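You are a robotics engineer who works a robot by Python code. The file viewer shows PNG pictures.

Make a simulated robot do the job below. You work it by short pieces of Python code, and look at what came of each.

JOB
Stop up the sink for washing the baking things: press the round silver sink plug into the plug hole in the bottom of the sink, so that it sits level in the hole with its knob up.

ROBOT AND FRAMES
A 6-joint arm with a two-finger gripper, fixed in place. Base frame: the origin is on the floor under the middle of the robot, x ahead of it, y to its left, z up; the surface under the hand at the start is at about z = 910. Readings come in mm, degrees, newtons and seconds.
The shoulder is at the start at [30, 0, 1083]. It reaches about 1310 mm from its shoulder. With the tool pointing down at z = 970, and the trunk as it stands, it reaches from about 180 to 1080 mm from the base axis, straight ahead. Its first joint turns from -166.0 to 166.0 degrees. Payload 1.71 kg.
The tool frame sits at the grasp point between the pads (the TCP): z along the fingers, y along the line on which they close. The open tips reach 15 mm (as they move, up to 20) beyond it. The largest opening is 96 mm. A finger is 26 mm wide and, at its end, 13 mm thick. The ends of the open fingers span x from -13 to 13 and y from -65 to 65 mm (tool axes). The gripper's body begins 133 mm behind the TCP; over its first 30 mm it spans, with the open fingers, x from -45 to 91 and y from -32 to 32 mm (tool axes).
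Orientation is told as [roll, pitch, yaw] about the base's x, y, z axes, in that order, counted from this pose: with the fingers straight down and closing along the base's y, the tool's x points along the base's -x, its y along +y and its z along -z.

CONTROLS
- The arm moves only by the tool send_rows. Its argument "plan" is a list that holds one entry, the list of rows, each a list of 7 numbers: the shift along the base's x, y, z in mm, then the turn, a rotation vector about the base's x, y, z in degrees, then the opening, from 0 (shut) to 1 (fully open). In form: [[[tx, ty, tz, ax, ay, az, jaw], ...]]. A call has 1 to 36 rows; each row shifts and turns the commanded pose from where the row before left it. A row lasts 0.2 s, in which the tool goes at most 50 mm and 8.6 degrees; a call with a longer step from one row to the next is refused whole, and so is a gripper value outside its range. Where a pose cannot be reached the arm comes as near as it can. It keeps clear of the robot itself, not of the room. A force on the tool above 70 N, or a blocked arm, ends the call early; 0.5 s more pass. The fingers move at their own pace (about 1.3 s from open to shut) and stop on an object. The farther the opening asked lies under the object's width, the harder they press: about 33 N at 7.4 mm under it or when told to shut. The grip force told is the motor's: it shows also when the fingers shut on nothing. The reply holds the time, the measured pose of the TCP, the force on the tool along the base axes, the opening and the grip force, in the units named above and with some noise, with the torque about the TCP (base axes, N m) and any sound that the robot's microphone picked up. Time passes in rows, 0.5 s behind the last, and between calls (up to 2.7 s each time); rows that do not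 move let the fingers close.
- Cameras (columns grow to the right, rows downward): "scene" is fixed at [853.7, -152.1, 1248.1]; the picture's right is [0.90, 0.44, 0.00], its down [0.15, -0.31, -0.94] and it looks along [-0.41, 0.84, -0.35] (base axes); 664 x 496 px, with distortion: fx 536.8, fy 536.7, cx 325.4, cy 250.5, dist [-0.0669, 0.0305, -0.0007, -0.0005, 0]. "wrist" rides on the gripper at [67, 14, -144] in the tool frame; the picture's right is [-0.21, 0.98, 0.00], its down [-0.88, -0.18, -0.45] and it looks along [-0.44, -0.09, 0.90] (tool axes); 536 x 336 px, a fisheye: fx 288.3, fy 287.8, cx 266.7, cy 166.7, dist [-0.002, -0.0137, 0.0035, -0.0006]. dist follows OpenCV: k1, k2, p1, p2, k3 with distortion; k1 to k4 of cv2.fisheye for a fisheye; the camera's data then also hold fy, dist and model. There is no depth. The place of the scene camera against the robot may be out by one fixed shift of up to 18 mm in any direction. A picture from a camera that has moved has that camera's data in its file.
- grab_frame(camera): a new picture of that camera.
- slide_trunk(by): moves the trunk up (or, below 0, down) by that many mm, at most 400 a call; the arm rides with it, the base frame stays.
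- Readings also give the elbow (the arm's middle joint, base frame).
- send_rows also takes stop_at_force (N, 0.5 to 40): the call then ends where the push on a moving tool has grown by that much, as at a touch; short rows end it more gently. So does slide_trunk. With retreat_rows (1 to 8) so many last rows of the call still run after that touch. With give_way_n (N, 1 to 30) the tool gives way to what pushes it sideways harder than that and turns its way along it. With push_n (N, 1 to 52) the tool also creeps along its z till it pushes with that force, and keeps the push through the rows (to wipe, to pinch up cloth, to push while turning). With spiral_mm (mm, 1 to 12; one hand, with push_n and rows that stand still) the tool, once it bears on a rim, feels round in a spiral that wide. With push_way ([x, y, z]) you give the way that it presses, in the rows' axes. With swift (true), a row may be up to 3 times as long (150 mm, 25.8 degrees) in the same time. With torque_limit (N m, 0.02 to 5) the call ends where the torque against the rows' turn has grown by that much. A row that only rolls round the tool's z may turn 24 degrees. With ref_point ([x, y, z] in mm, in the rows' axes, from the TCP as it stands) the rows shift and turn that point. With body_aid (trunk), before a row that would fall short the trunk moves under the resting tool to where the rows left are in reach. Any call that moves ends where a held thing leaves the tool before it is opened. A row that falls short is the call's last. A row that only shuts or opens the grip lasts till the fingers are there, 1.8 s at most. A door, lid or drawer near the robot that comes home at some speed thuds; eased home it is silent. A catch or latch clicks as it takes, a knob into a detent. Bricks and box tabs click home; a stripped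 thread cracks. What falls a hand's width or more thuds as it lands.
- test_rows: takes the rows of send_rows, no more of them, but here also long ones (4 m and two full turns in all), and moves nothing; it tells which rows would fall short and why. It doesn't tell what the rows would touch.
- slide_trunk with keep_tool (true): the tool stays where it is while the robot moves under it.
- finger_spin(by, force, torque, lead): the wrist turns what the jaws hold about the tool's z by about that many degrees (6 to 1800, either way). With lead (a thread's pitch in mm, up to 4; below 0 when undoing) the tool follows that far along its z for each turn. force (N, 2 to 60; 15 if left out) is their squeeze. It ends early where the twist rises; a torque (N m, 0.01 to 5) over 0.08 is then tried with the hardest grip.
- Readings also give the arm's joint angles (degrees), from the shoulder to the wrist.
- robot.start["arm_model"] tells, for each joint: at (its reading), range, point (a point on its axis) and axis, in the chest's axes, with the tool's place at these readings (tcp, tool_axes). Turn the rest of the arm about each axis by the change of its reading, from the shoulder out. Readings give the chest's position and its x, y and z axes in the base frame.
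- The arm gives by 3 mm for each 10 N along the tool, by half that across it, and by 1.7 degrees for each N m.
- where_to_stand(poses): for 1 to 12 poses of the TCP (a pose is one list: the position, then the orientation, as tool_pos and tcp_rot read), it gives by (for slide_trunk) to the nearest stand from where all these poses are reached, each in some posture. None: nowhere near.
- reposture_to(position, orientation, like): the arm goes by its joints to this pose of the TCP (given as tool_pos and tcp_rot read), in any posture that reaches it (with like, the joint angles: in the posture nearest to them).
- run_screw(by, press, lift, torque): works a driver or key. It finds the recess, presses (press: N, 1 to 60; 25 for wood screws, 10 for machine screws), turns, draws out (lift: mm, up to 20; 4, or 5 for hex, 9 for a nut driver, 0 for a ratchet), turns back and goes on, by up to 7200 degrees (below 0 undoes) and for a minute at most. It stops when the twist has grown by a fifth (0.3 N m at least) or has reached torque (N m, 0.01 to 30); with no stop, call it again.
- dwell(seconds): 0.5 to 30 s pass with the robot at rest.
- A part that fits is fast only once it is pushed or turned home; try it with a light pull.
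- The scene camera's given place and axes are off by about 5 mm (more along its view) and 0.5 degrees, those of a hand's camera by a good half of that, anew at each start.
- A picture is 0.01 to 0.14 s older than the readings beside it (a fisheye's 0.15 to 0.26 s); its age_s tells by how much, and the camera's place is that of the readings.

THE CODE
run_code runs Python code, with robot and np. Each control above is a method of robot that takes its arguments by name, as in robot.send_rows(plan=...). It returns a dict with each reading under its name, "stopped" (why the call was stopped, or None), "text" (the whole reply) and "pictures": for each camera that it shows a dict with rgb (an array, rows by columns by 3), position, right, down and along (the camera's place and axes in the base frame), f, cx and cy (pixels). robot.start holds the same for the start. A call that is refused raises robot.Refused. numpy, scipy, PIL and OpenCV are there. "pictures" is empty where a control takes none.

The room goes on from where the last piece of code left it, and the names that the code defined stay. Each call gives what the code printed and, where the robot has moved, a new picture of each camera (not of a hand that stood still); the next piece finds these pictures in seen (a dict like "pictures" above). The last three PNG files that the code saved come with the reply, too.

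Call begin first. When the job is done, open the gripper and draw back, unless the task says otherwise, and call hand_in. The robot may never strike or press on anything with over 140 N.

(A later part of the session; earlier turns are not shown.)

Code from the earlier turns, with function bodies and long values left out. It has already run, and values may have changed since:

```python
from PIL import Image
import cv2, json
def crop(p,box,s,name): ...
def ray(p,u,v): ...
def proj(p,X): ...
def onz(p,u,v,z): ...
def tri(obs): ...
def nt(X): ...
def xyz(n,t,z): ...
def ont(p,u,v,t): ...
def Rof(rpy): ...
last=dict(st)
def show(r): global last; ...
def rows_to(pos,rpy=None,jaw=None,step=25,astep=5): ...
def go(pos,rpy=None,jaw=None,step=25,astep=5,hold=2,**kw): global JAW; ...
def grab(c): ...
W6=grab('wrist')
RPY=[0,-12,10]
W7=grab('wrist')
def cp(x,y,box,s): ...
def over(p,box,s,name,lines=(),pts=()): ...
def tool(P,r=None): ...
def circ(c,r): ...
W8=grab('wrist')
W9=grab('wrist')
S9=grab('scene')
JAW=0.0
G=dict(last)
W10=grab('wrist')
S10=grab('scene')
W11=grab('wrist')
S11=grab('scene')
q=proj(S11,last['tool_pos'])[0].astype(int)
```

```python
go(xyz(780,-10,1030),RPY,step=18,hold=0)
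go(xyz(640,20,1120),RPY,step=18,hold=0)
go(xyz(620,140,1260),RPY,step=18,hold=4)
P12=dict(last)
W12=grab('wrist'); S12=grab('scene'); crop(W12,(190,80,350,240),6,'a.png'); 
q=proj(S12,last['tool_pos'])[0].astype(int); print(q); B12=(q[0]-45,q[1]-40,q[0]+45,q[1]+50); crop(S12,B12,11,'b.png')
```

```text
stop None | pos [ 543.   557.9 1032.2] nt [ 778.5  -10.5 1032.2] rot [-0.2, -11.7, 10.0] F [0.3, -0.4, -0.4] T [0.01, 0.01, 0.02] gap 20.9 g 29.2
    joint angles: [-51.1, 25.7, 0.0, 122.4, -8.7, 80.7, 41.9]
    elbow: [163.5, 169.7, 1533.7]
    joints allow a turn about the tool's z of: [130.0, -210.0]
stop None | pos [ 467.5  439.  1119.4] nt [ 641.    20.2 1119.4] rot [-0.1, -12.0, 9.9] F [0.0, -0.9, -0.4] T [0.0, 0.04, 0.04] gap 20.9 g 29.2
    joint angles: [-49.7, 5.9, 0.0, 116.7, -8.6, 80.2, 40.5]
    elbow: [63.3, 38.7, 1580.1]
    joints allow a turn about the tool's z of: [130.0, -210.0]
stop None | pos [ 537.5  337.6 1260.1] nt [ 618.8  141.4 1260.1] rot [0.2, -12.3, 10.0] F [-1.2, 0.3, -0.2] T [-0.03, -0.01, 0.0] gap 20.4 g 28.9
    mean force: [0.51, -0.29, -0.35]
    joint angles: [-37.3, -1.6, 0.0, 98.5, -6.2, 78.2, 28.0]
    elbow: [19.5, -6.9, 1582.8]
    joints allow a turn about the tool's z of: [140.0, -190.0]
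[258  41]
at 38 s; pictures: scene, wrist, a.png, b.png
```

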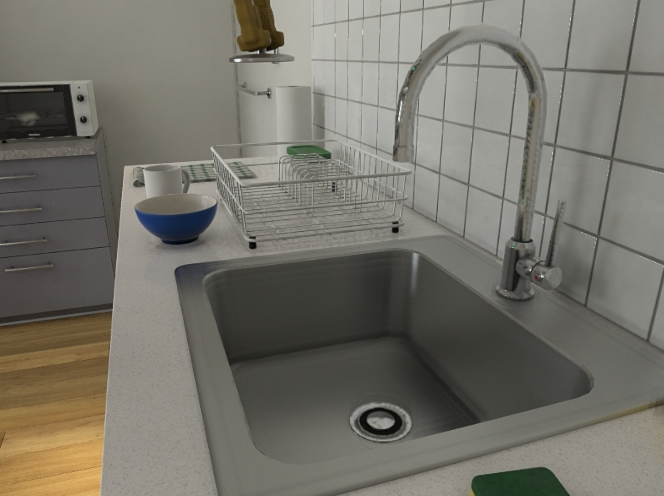

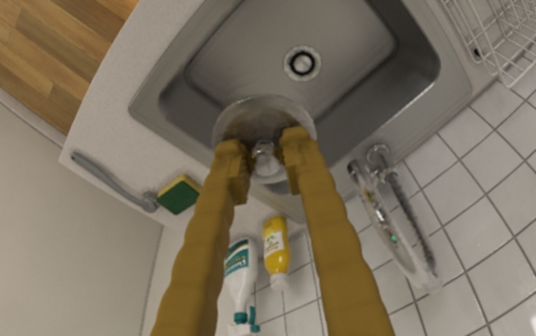

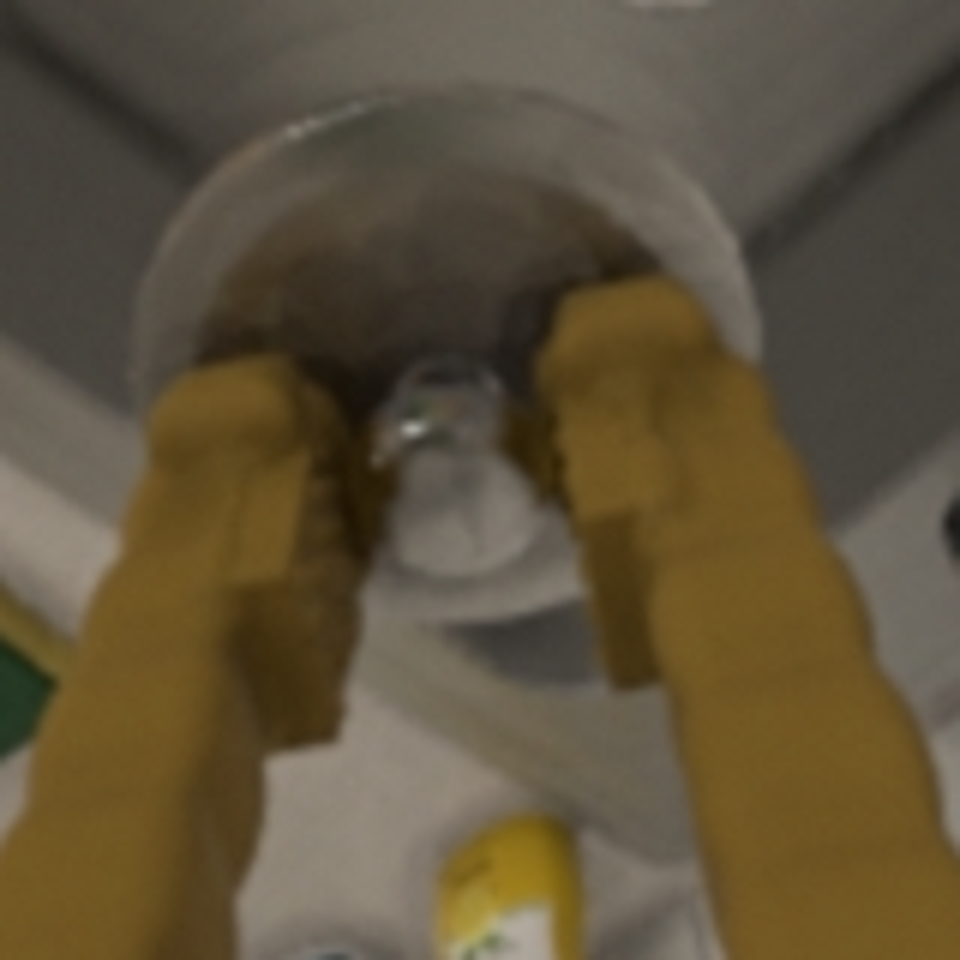

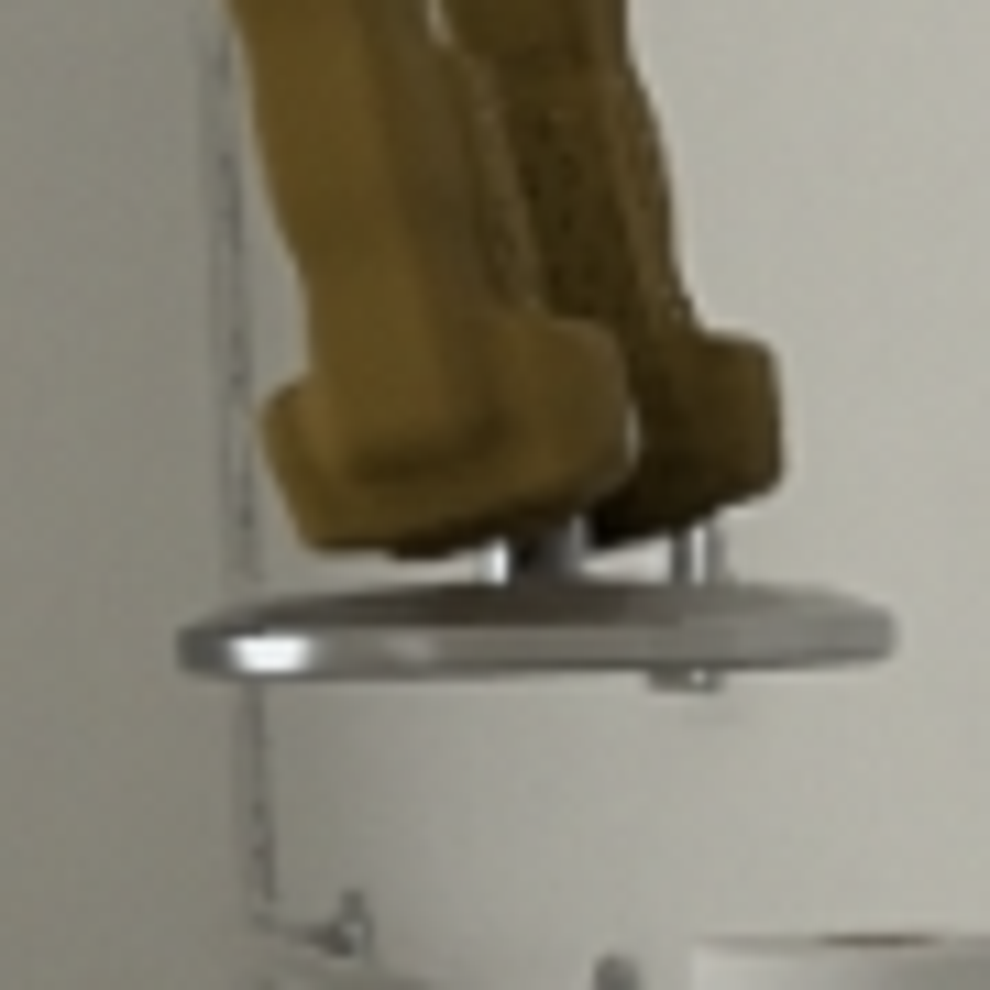

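```python
print([nt(ont(S12,*cp(x,y,B12,11),141)) for x,y in [(178,630),(178,668),(897,617),(897,652),(530,578),(530,672)]])
go(xyz(640,100,1050),RPY,step=20,hold=0)
go(xyz(680,100,900),RPY,step=18,hold=4)
W13=grab('wrist'); S13=grab('scene'); P13=dict(last); crop(W13,(0,0,536,336),2,'a.png')
```

```text
[array([ 587.8,  141. , 1244.5]), array([ 587.7,  141. , 1241.2]), array([ 656.1,  141. , 1245.2]), array([ 656.1,  141. , 1242.1]), array([ 620.8,  141. , 1248.8]), array([ 620.5,  141. , 1240.5])]
stop None | pos [ 522.4  382.6 1049.7] nt [ 639.9   98.9 1049.7] rot [0.0, -12.0, 10.5] F [0.5, -0.2, 0.2] T [0.04, 0.02, 0.03] gap 20.4 g 28.8
    joint angles: [-41.5, 10.3, 0.0, 125.9, -6.9, 79.1, 31.7]
    elbow: [97.0, 60.4, 1570.4]
    joints allow a turn about the tool's z of: [140.0, -200.0]
stop None | pos [551.7 409.7 902. ] nt [679.8 100.4 902. ] rot [0.1, -11.9, 10.1] F [-0.4, 0.8, -0.3] T [0.0, -0.03, 0.01] gap 20.4 g 28.8
    mean force: [0.49, -0.14, -0.78]
    joint angles: [-41.5, 27.5, 0.0, 143.5, -6.9, 79.1, 32.2]
    elbow: [200.9, 154.0, 1526.6]
    joints allow a turn about the tool's z of: [140.0, -200.0]
at 43 s; pictures: scene, wrist, a.png
```

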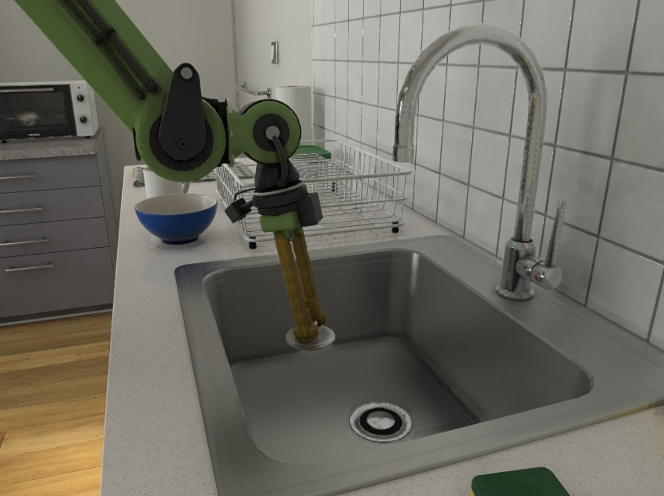

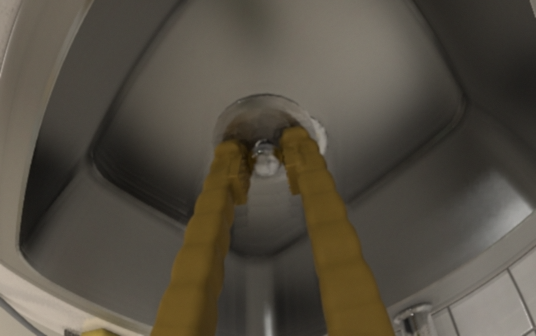

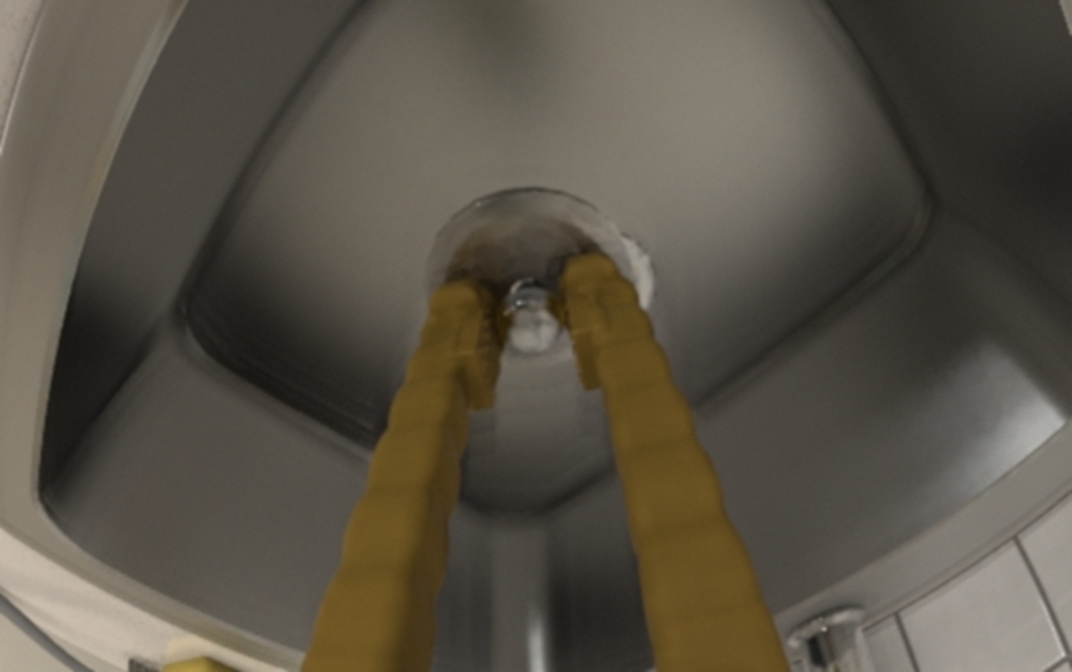

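```python
go(xyz(745,70,830),RPY,step=15,hold=0)
go(xyz(790,65,795),RPY,step=12,hold=4)
W14=grab('wrist'); S14=grab('scene'); P14=dict(last); crop(W14,(0,0,536,336),2,'a.png')
go(xyz(735,140,795),RPY,step=15,hold=0)
go(xyz(735,205,795),RPY,step=12,hold=4)
W15=grab('wrist'); S15=grab('scene'); P15=dict(last); crop(W15,(0,0,536,336),2,'b.png')
Image.fromarray(S14['rgb']).save('c.png')
```

```text
stop None | pos [575.6 477.4 830.1] nt [744.6  69.4 830.1] rot [-0.4, -12.1, 9.4] F [0.6, 0.5, 0.6] T [0.0, 0.02, 0.0] gap 20.4 g 28.2
    joint angles: [-44.6, 39.4, 0.0, 146.8, -8.0, 79.7, 35.8]
    elbow: [257.6, 222.2, 1467.6]
    joints allow a turn about the tool's z of: [130.0, -200.0]
stop None | pos [606.5 513.6 794.3] nt [792.   65.7 794.3] rot [0.2, -12.4, 9.9] F [0.3, 0.3, -0.7] T [-0.04, -0.02, -0.02] gap 20.4 g 28.9
    mean force: [-0.01, 0.11, -0.51]
    joint angles: [-44.8, 45.7, 0.0, 146.2, -7.6, 79.2, 35.5]
    elbow: [285.2, 251.1, 1432.8]
    joints allow a turn about the tool's z of: [130.0, -200.0]
stop None | pos [618.5 420.4 796.1] nt [734.6 140.1 796.1] rot [-0.3, -11.9, 10.1] F [0.6, 0.3, -0.7] T [-0.01, -0.02, 0.02] gap 20.4 g 29.1
    joint angles: [-38.3, 42.3, 0.0, 150.4, -6.4, 78.9, 28.9]
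    elbow: [291.1, 209.2, 1453.6]
    joints allow a turn about the tool's z of: [140.0, -200.0]
stop None | pos [663.7 374.2 792.8] nt [733.9 204.7 792.8] rot [0.4, -11.7, 10.0] F [0.6, 0.2, 0.3] T [-0.02, 0.0, 0.0] gap 20.4 g 28.6
    mean force: [0.25, -0.07, -0.52]
    joint angles: [-32.7, 43.1, 0.0, 149.7, -4.8, 78.3, 23.2]
    elbow: [317.3, 182.4, 1448.4]
    joints allow a turn about the tool's z of: [150.0, -190.0]
at 51 s; pictures: scene, wrist, a.png, b.png, c.png
```

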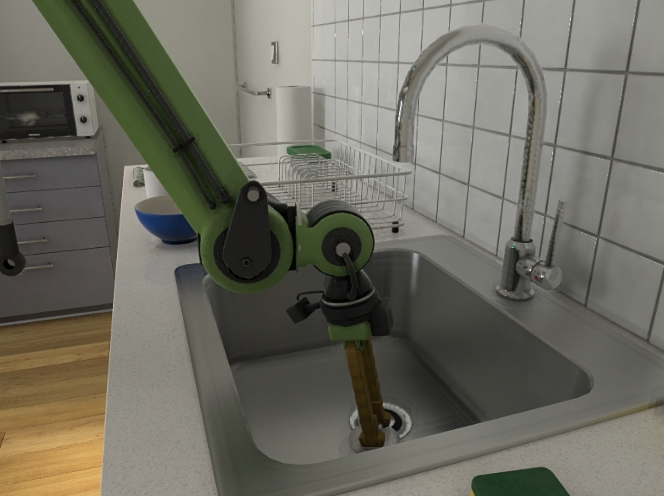

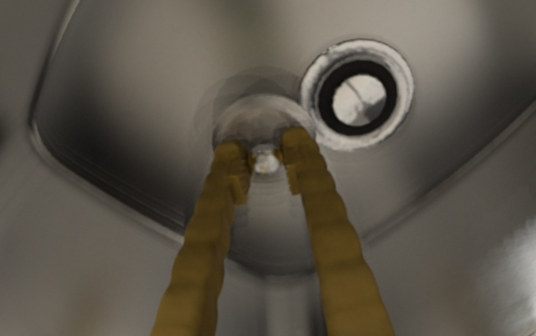

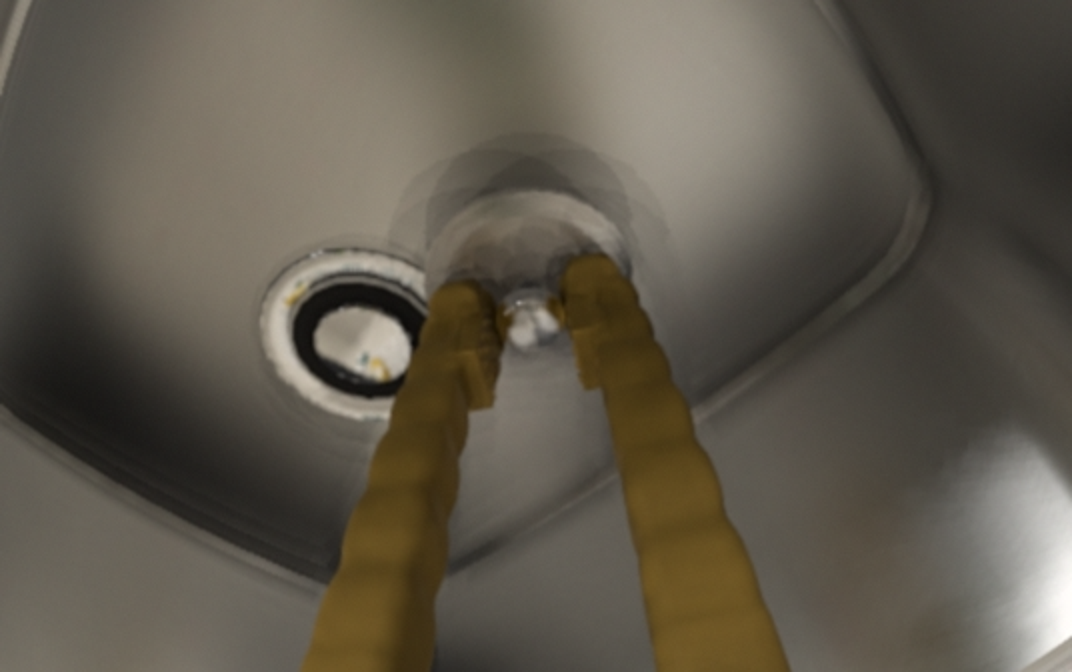

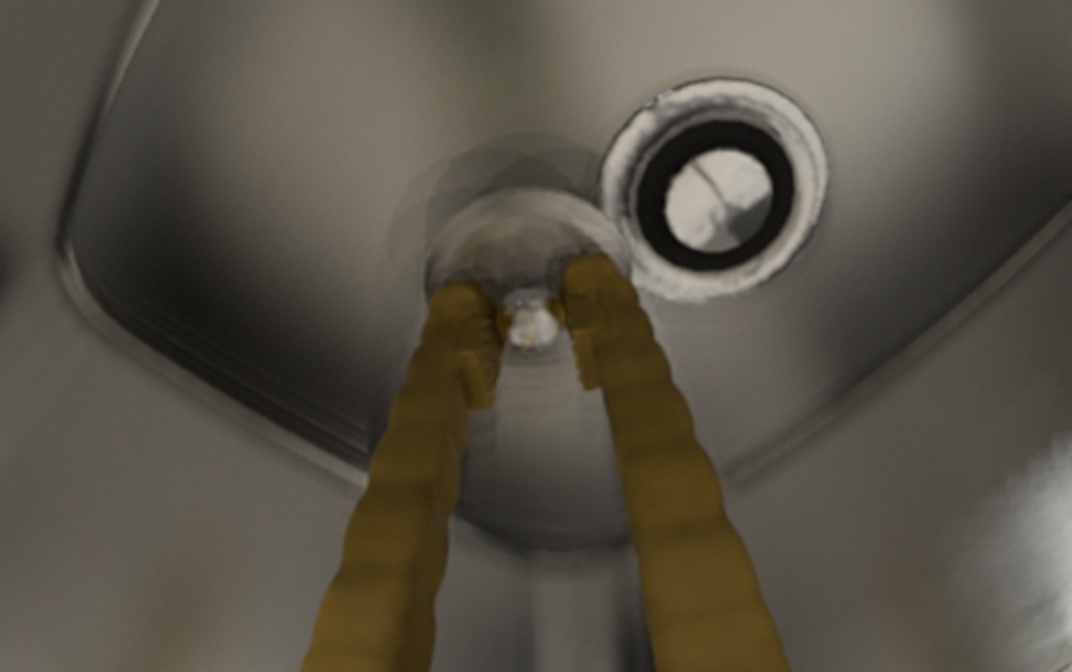

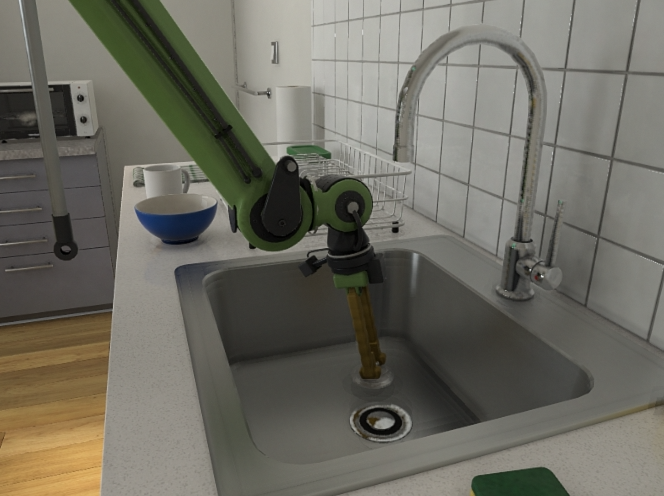

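```python
from scipy.optimize import least_squares
from scipy.ndimage import map_coordinates
def edges(p,c,r0,r1,sign,angs,minc=15):
    g=cv2.GaussianBlur(p['rgb'].astype(np.float32).mean(2),(0,0),0.6); out=[]
    for a in angs:
        rr=np.linspace(r0,r1,60); P=np.array(c)+np.outer(rr,[np.cos(a),np.sin(a),0]); q=proj(p,P)
        if q.min()<1 or q[:,0].max()>g.shape[1]-2 or q[:,1].max()>g.shape[0]-2: continue
        v=map_coordinates(g,[q[:,1],q[:,0]],order=1)
        rgb=np.stack([map_coordinates(p['rgb'][...,k].astype(float),[q[:,1],q[:,0]],order=1) for k in range(3)],1)
        if ((rgb[:,0]-rgb[:,2])>0.5*rgb[:,0]+5).any(): continue
        d=sign*np.gradient(cv2.GaussianBlur(v[:,None],(1,7),0)[:,0]); i=d.argmax()
        if 2<i<57 and np.ptp(v)>minc: out.append(q[i])
    return np.array(out)
def fit(obs,c,r,fixz=None):
    def res(x):
        z=x[2] if fixz is None else fixz
        return np.concatenate([[np.linalg.norm(onz(p,u,v,z)[:2]-x[:2])-x[3] for u,v in E] for p,E in obs if len(E)])
    s=least_squares(res,[*c,r],loss='soft_l1',f_scale=0.4); x=s.x
    if fixz is not None: x[2]=fixz
    return x[:3],x[3],np.median(abs(s.fun))
D,e=tri([(W15,357.7,97),(W14,181,168.7)]); print(nt(D),e)
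A=np.linspace(0,2*np.pi,72,endpoint=False)
res={}
for nm,r0,r1,sg in [('inner',15,26,-1),('blackout',25,36,1),('flange',39,50,-1)]:
    for vs in ([W14,W15],[W14,W15,W7,W8,W9,W11]):
        obs=[(p,edges(p,D,r0,r1,sg,A)) for p in vs]
        c,r,m=fit(obs,D,(r0+r1)/2); print(nm,len(vs),nt(c),round(r,1),round(m,2),[len(E) for p,E in obs]); res[nm,len(vs)]=(c,r)
L=[circ(*res[k,2]) for k in ('inner','blackout','flange')]
over(W15,(290,25,425,160),7,'a.png',L); over(W14,(120,110,255,225),7,'b.png',L)
crop(W15,(290,25,425,160),7,'c.png')
```

```text
[775.6 146.5 735.4] [array([-0.4, -1.1]), array([0.4, 1. ])]
inner 2 [777.5 147.4 738.5] 20.5 0.66 [60, 72]
inner 6 [776.4 148.4 740.3] 20.4 0.71 [60, 72, 72, 72, 72, 72]
blackout 2 [777.2 147.1 737.3] 31.5 0.56 [51, 72]
blackout 6 [776.5 148.4 739.1] 30.7 0.85 [51, 72, 72, 72, 72, 72]
flange 2 [776.2 146.9 738.3] 44.4 0.67 [48, 68]
flange 6 [775.8 148.6 738.2] 44.7 0.84 [48, 68, 59, 56, 56, 72]
at 51 s; pictures: a.png, b.png, c.png
```

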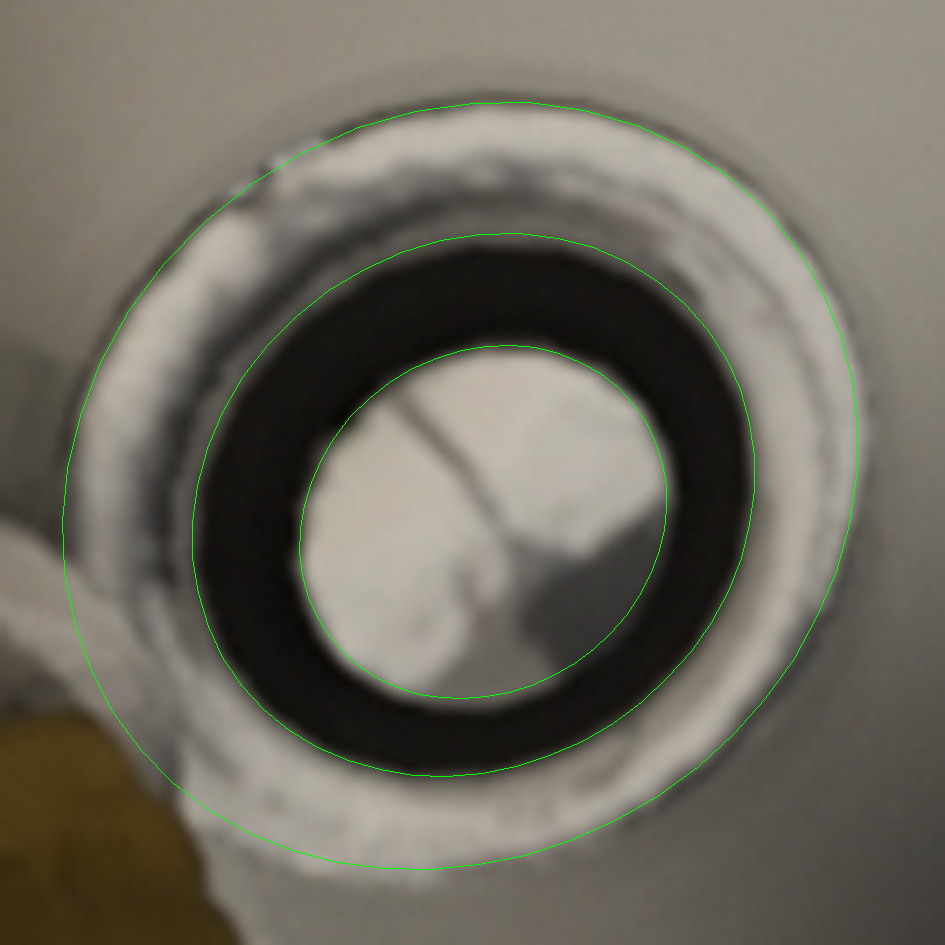

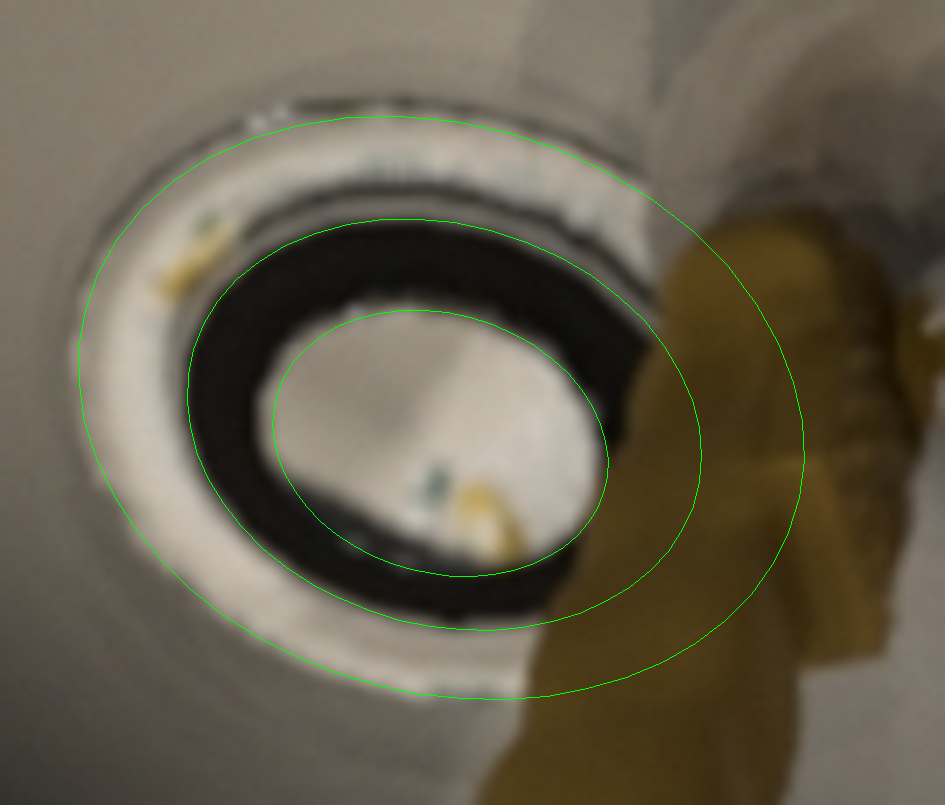

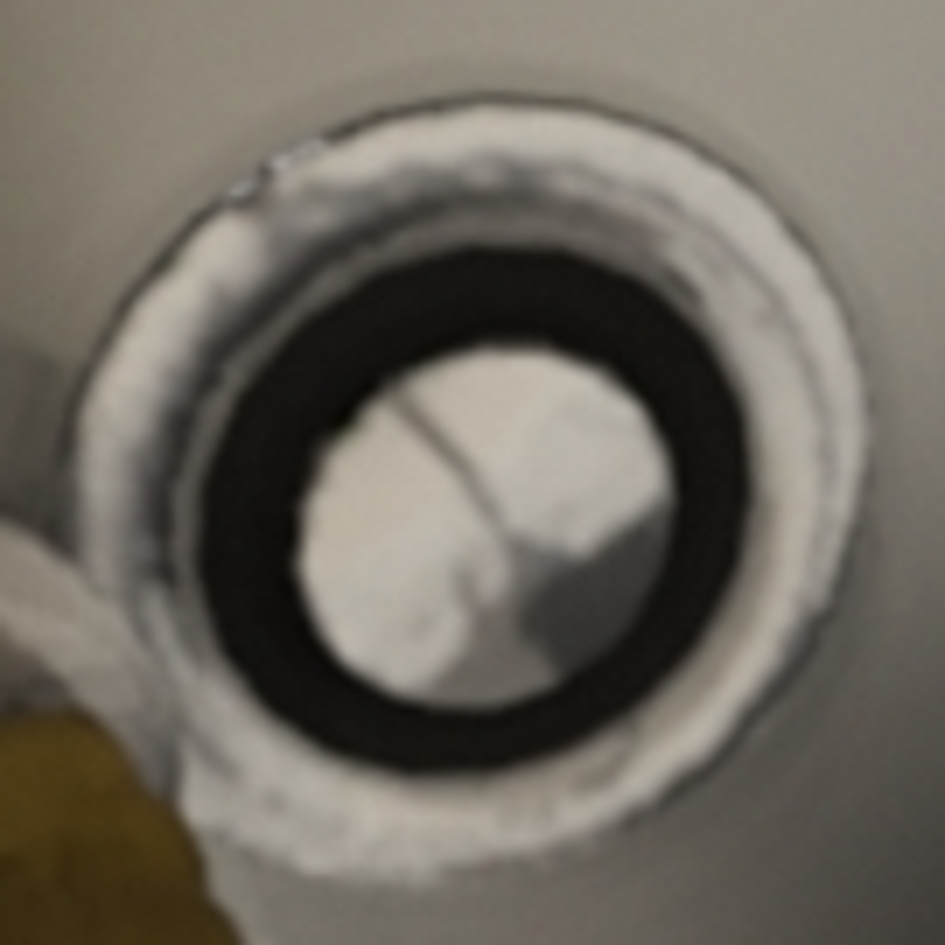

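```python
C0=xyz(978,38,921)
obs=[(p,edges(p,C0,28,39,-1,A,8)) for p in (W6,W7,W8,W9,W10)]
c,r,m=fit(obs,C0,33); print('plug on deck',nt(c),r,m,[len(E) for p,E in obs])
for p,E in obs:
    for z in (919,923):
        cc,rr,mm=fit([(p,E)],C0,33,z); print(z,nt(cc),round(rr,1),round(mm,2),end=' | ')
    print()
print('grasp tcp',nt(G['tool_pos']),G['tcp_rot'])
over(W7,(200,70,330,170),7,'a.png',[circ(c,r)]); over(W10,(200,80,330,200),7,'b.png',[circ(c,r)])
off=c-np.array(G['tool_pos']); offT=Rof(G['tcp_rot']).T@off; print(nt(off),offT)
over(W15,(200,80,330,200),7,'c.png',[circ(tool(offT,P15)[0],r)])
```

```text
plug on deck [980.2  39.3 921.7] 32.81325839380487 0.49114656918542465 [52, 67, 52, 46, 44]
919 [981.7  38.7 919. ] 33.2 0.19 | 923 [978.9  37.8 923. ] 32.5 0.19 | 
919 [981.1  40.9 919. ] 33.4 0.14 | 923 [979.4  39.3 923. ] 32.8 0.14 | 
919 [982.   40.3 919. ] 33.1 0.19 | 923 [980.1  38.6 923. ] 32.3 0.18 | 
919 [981.8  40.7 919. ] 33.3 0.19 | 923 [979.8  38.8 923. ] 32.4 0.19 | 
919 [981.2  39.8 919. ] 33.2 0.18 | 923 [979.3  38.  923. ] 32.3 0.18 | 
grasp tcp [978.4  36.1 943.5] [0.2, -11.9, 10.4]
[  1.8   3.1 -21.8] [ 1.3 -1.6 22. ]
at 51 s; pictures: a.png, b.png, c.png
```

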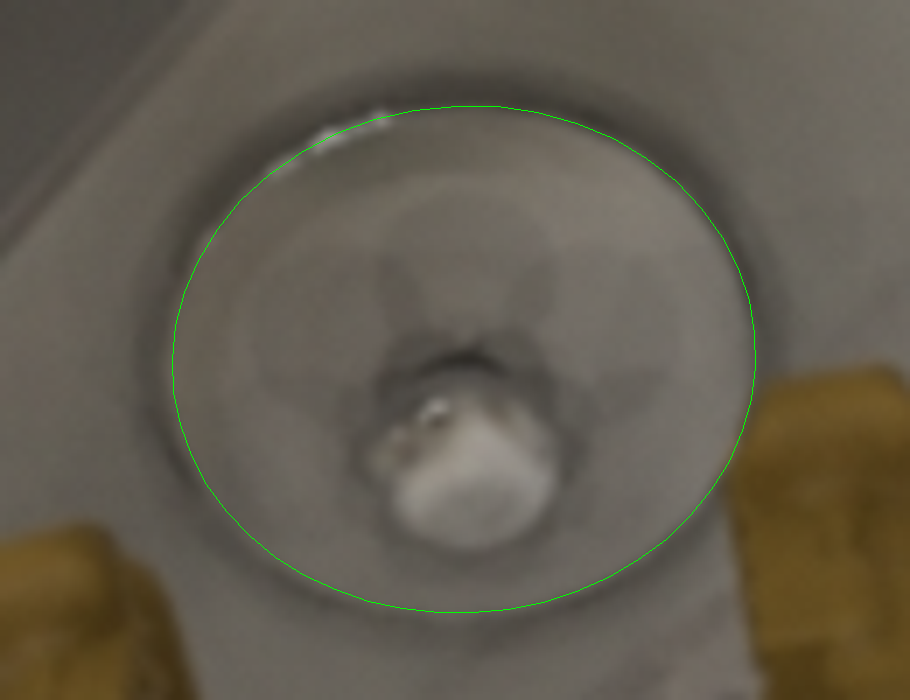

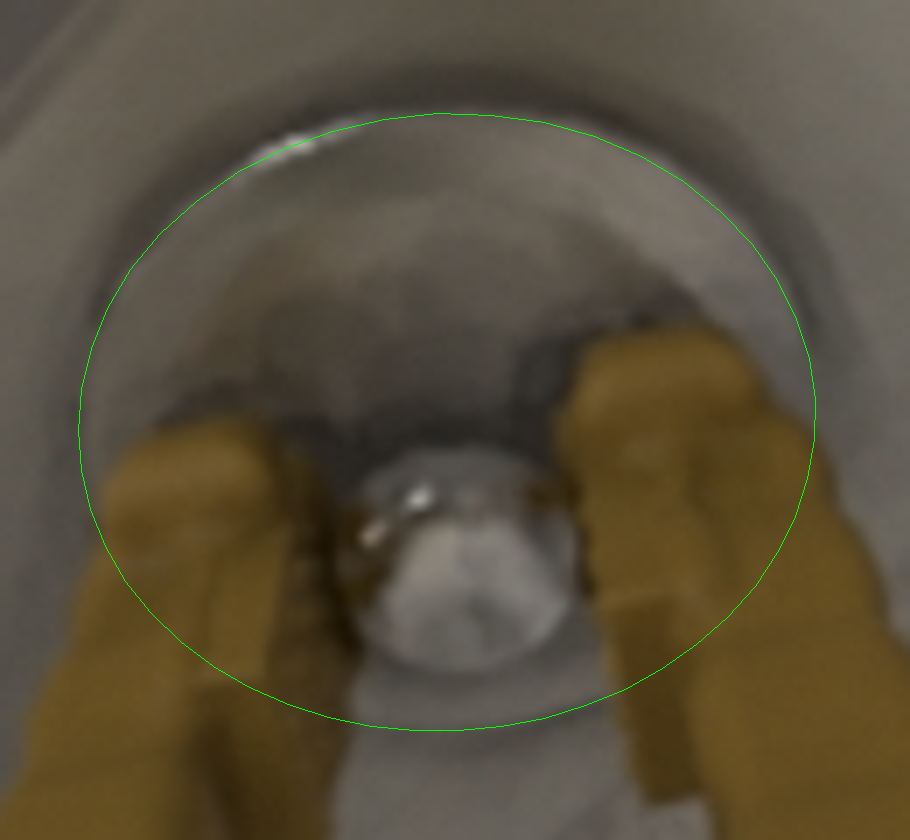

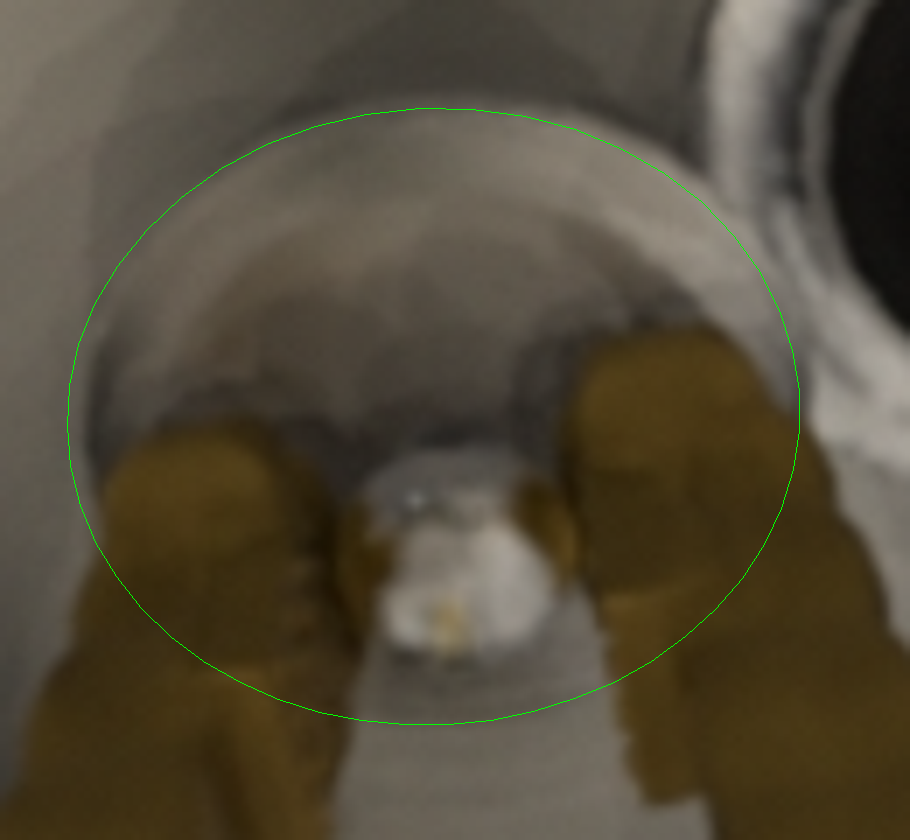

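```python
go(xyz(774,146,792),RPY,step=10,hold=1)
go(xyz(774,146,780),RPY,step=4,hold=4)
def look(n1='a.png',n2='b.png'):
    r=robot.grab_frame(camera='wrist'); W=r['pictures']['wrist']; S=grab('scene')
    crop(W,(185,60,345,210),6,n1); crop(S,(335,375,425,455),10,n2); return W,S
W16,S16=look(); P16=dict(last)
Dc=xyz(776.5,147.5,738.3)
over(W16,(185,60,345,210),6,'c.png',[circ(Dc,44.5),circ(Dc,35)])
```

```text
stop None | pos [651.2 445.2 791.9] nt [775.3 145.7 791.9] rot [-0.4, -12.3, 10.1] F [-0.3, 0.0, -0.5] T [-0.01, -0.02, -0.01] gap 20.4 g 29.1
    joint angles: [-38.3, 45.1, 0.0, 147.1, -6.7, 78.6, 28.9]
    elbow: [308.9, 216.3, 1435.3]
    joints allow a turn about the tool's z of: [140.0, -200.0]
stop None | pos [650.3 444.  781.2] nt [773.8 145.9 781.2] rot [0.3, -12.1, 9.9] F [1.3, -0.1, -0.2] T [0.02, 0.01, 0.0] gap 20.4 g 28.9
    mean force: [0.1, -0.07, -0.47]
    joint angles: [-38.0, 46.2, 0.0, 148.4, -6.0, 78.5, 28.7]
    elbow: [312.3, 224.2, 1431.0]
    joints allow a turn about the tool's z of: [140.0, -200.0]
at 55 s; pictures: scene, wrist, a.png, b.png, c.png
```

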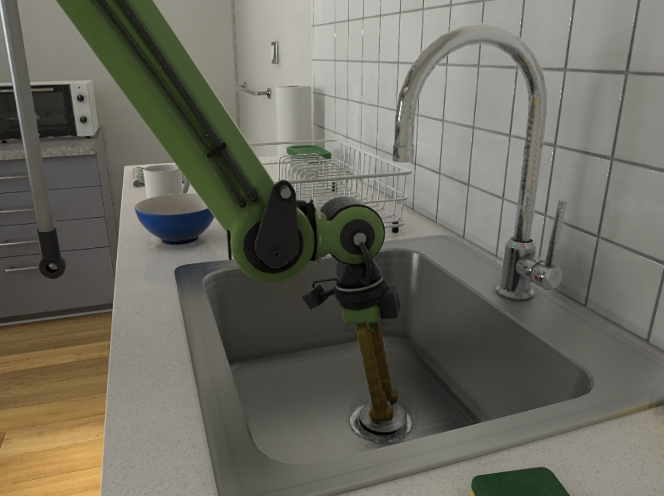

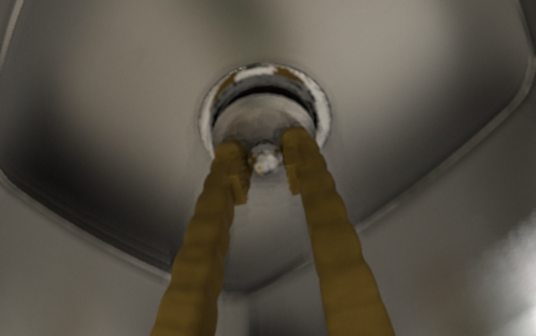

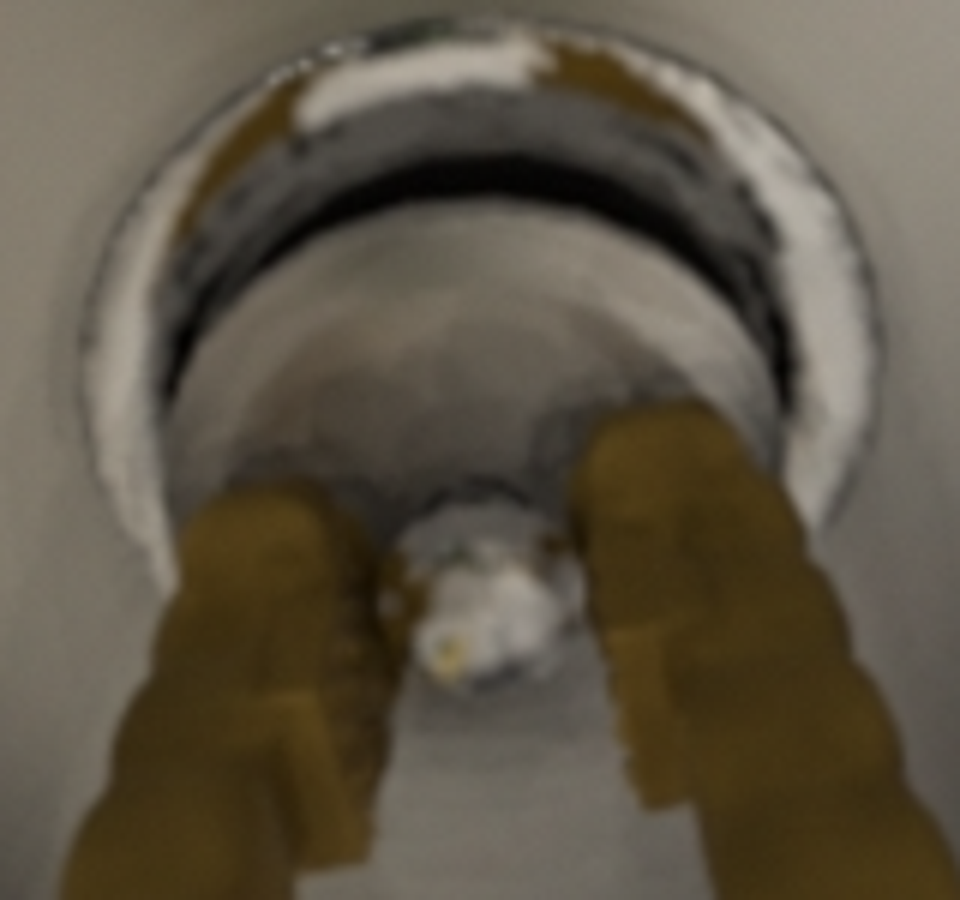

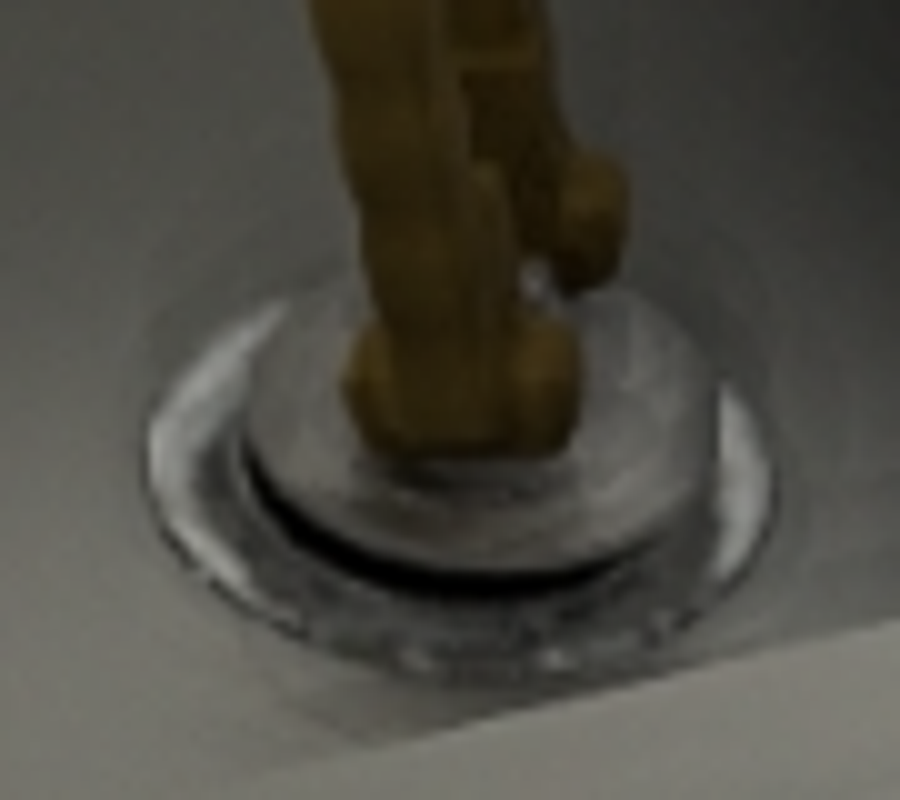

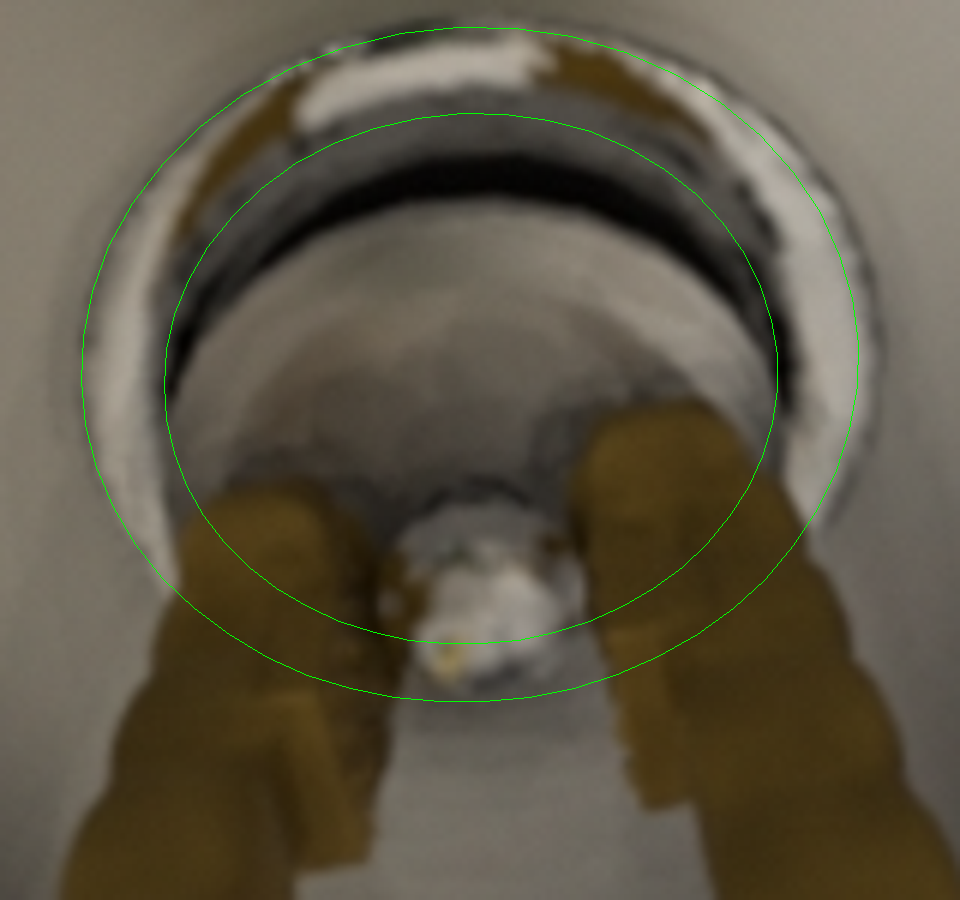

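```python
go(xyz(772.2,144,770),RPY,step=2,hold=3,stop_at_force=3)
W17,S17=look(); P17=dict(last)
```

```text
stop stopped in row 7: the force on the tool changed by as much as was asked; the commanded pose now lies on the row's line, as far along as the tool got | pos [649.  441.8 771.3] nt [771.3 146.5 771.3] rot [0.2, -12.0, 10.0] F [-0.9, -0.1, 0.0] T [0.03, -0.04, -0.01] gap 20.4 g 28.5
    joint angles: [-38.1, 47.0, 0.0, 149.4, -6.1, 78.6, 28.7]
    elbow: [316.4, 226.2, 1421.8]
    joints allow a turn about the tool's z of: [140.0, -200.0]
    stopped in row 7: the force on the tool changed by as much as was asked; the commanded pose now lies on the row's line, as far along as the tool got
at 57 s; pictures: scene, wrist, a.png, b.png
```

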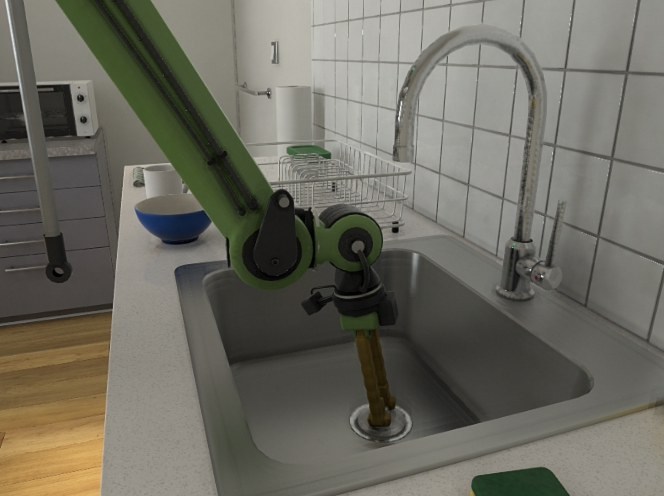

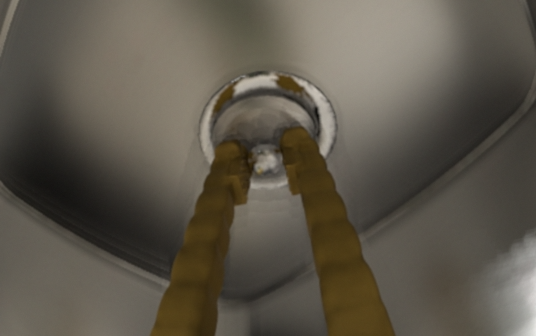

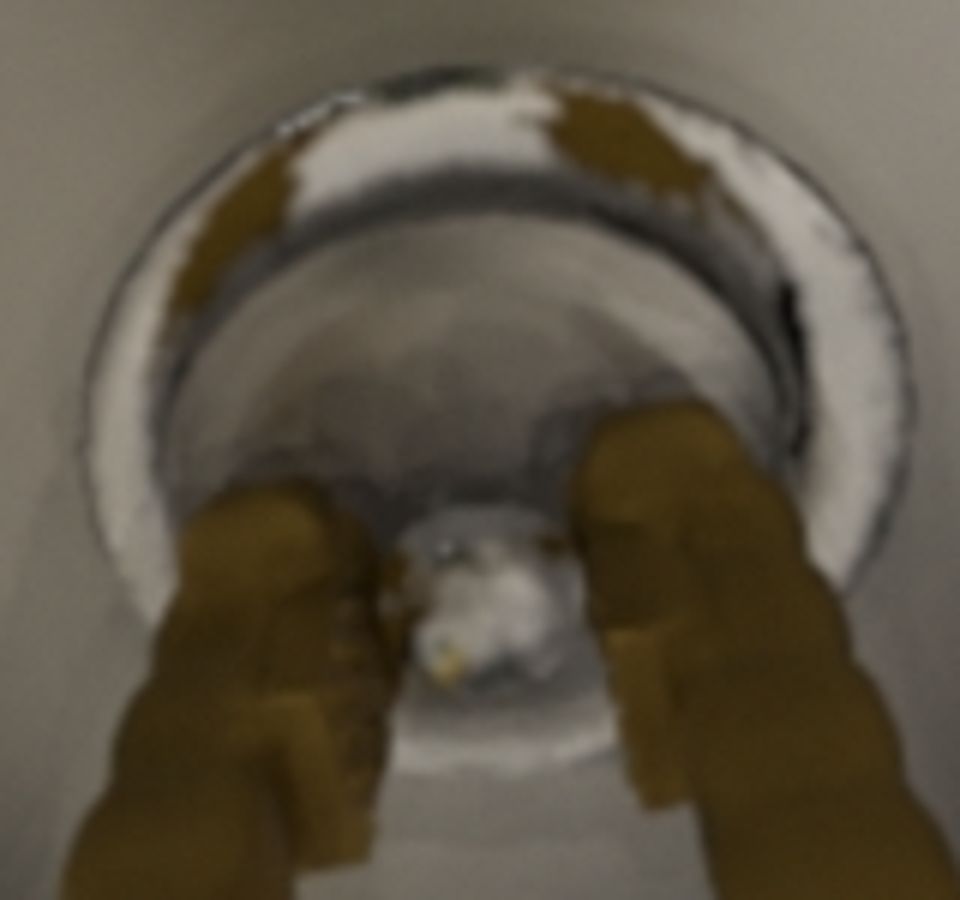

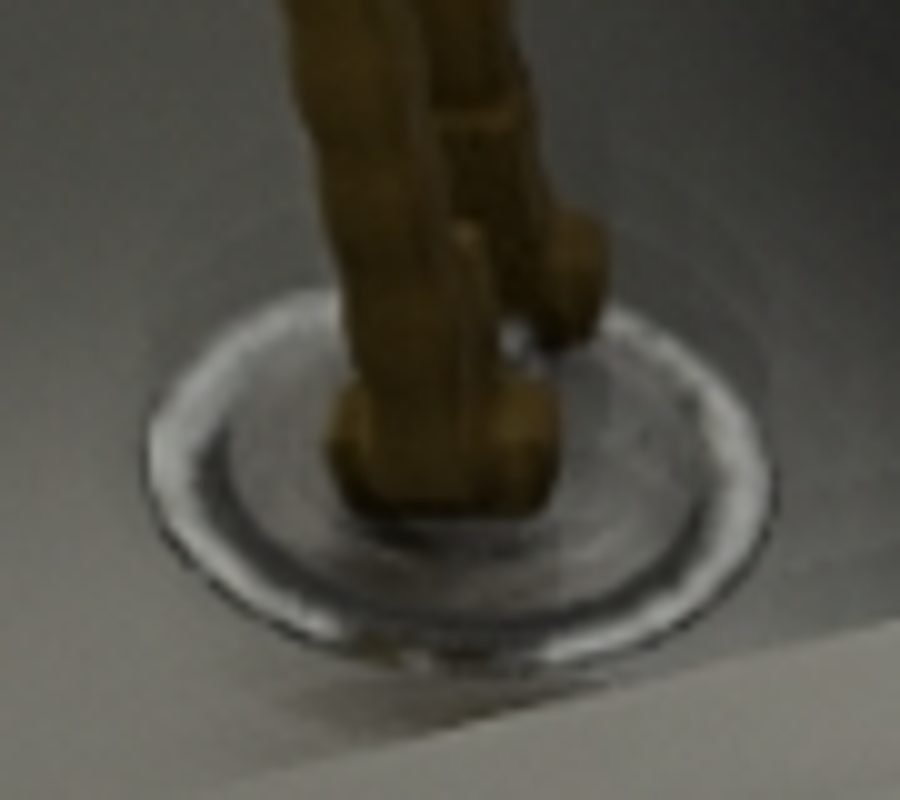

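```python
def rel(d,n=1,hold=0,**kw):
    d=np.array(d,float)/n
    rows=[[*map(float,d),0,0,0,float(JAW)]]*n+[[0,0,0,0,0,0,float(JAW)]]*hold
    return show(robot.send_rows(plan=[rows],**kw))
rel(xyz(1.1,-1.7,0),2,3)
rel([0,0,-10],14,0,stop_at_force=5)
show(robot.dwell(seconds=0.6))
W18,S18=look(); P18=dict(last)
```

```text
stop None | pos [648.9 443.7 770.6] nt [772.6 145.1 770.6] rot [0.2, -12.0, 10.0] F [0.4, 0.4, 1.1] T [0.01, 0.0, -0.01] gap 20.4 g 28.5
    mean force: [-0.36, 0.16, 0.26]
    joint angles: [-38.2, 47.1, 0.0, 149.3, -6.1, 78.6, 28.8]
    elbow: [318.1, 224.7, 1421.8]
    joints allow a turn about the tool's z of: [140.0, -200.0]
stop stopped in row 5: the force on the tool changed by as much as was asked; the commanded pose now lies on the row's line, as far along as the tool got | pos [649.1 443.6 770.4] nt [772.7 145.3 770.4] rot [0.2, -12.0, 10.0] F [0.2, 0.6, 1.5] T [0.0, 0.0, 0.02] gap 20.4 g 28.1
    joint angles: [-38.2, 47.1, 0.0, 149.3, -6.1, 78.6, 28.7]
    elbow: [318.2, 226.1, 1423.2]
    joints allow a turn about the tool's z of: [140.0, -200.0]
    stopped in row 5: the force on the tool changed by as much as was asked; the commanded pose now lies on the row's line, as far along as the tool got
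stop None | pos [648.7 444.  770.4] nt [772.7 144.7 770.4] rot [0.2, -12.0, 10.0] F [1.1, -0.3, 0.7] T [0.02, -0.04, -0.05] gap 20.4 g 28.4
    mean force: [0.38, -0.07, 0.16]
    joint angles: [-38.2, 47.1, 0.0, 149.3, -6.1, 78.6, 28.8]
    elbow: [314.0, 225.4, 1420.9]
at 60 s; pictures: scene, wrist, a.png, b.png
```

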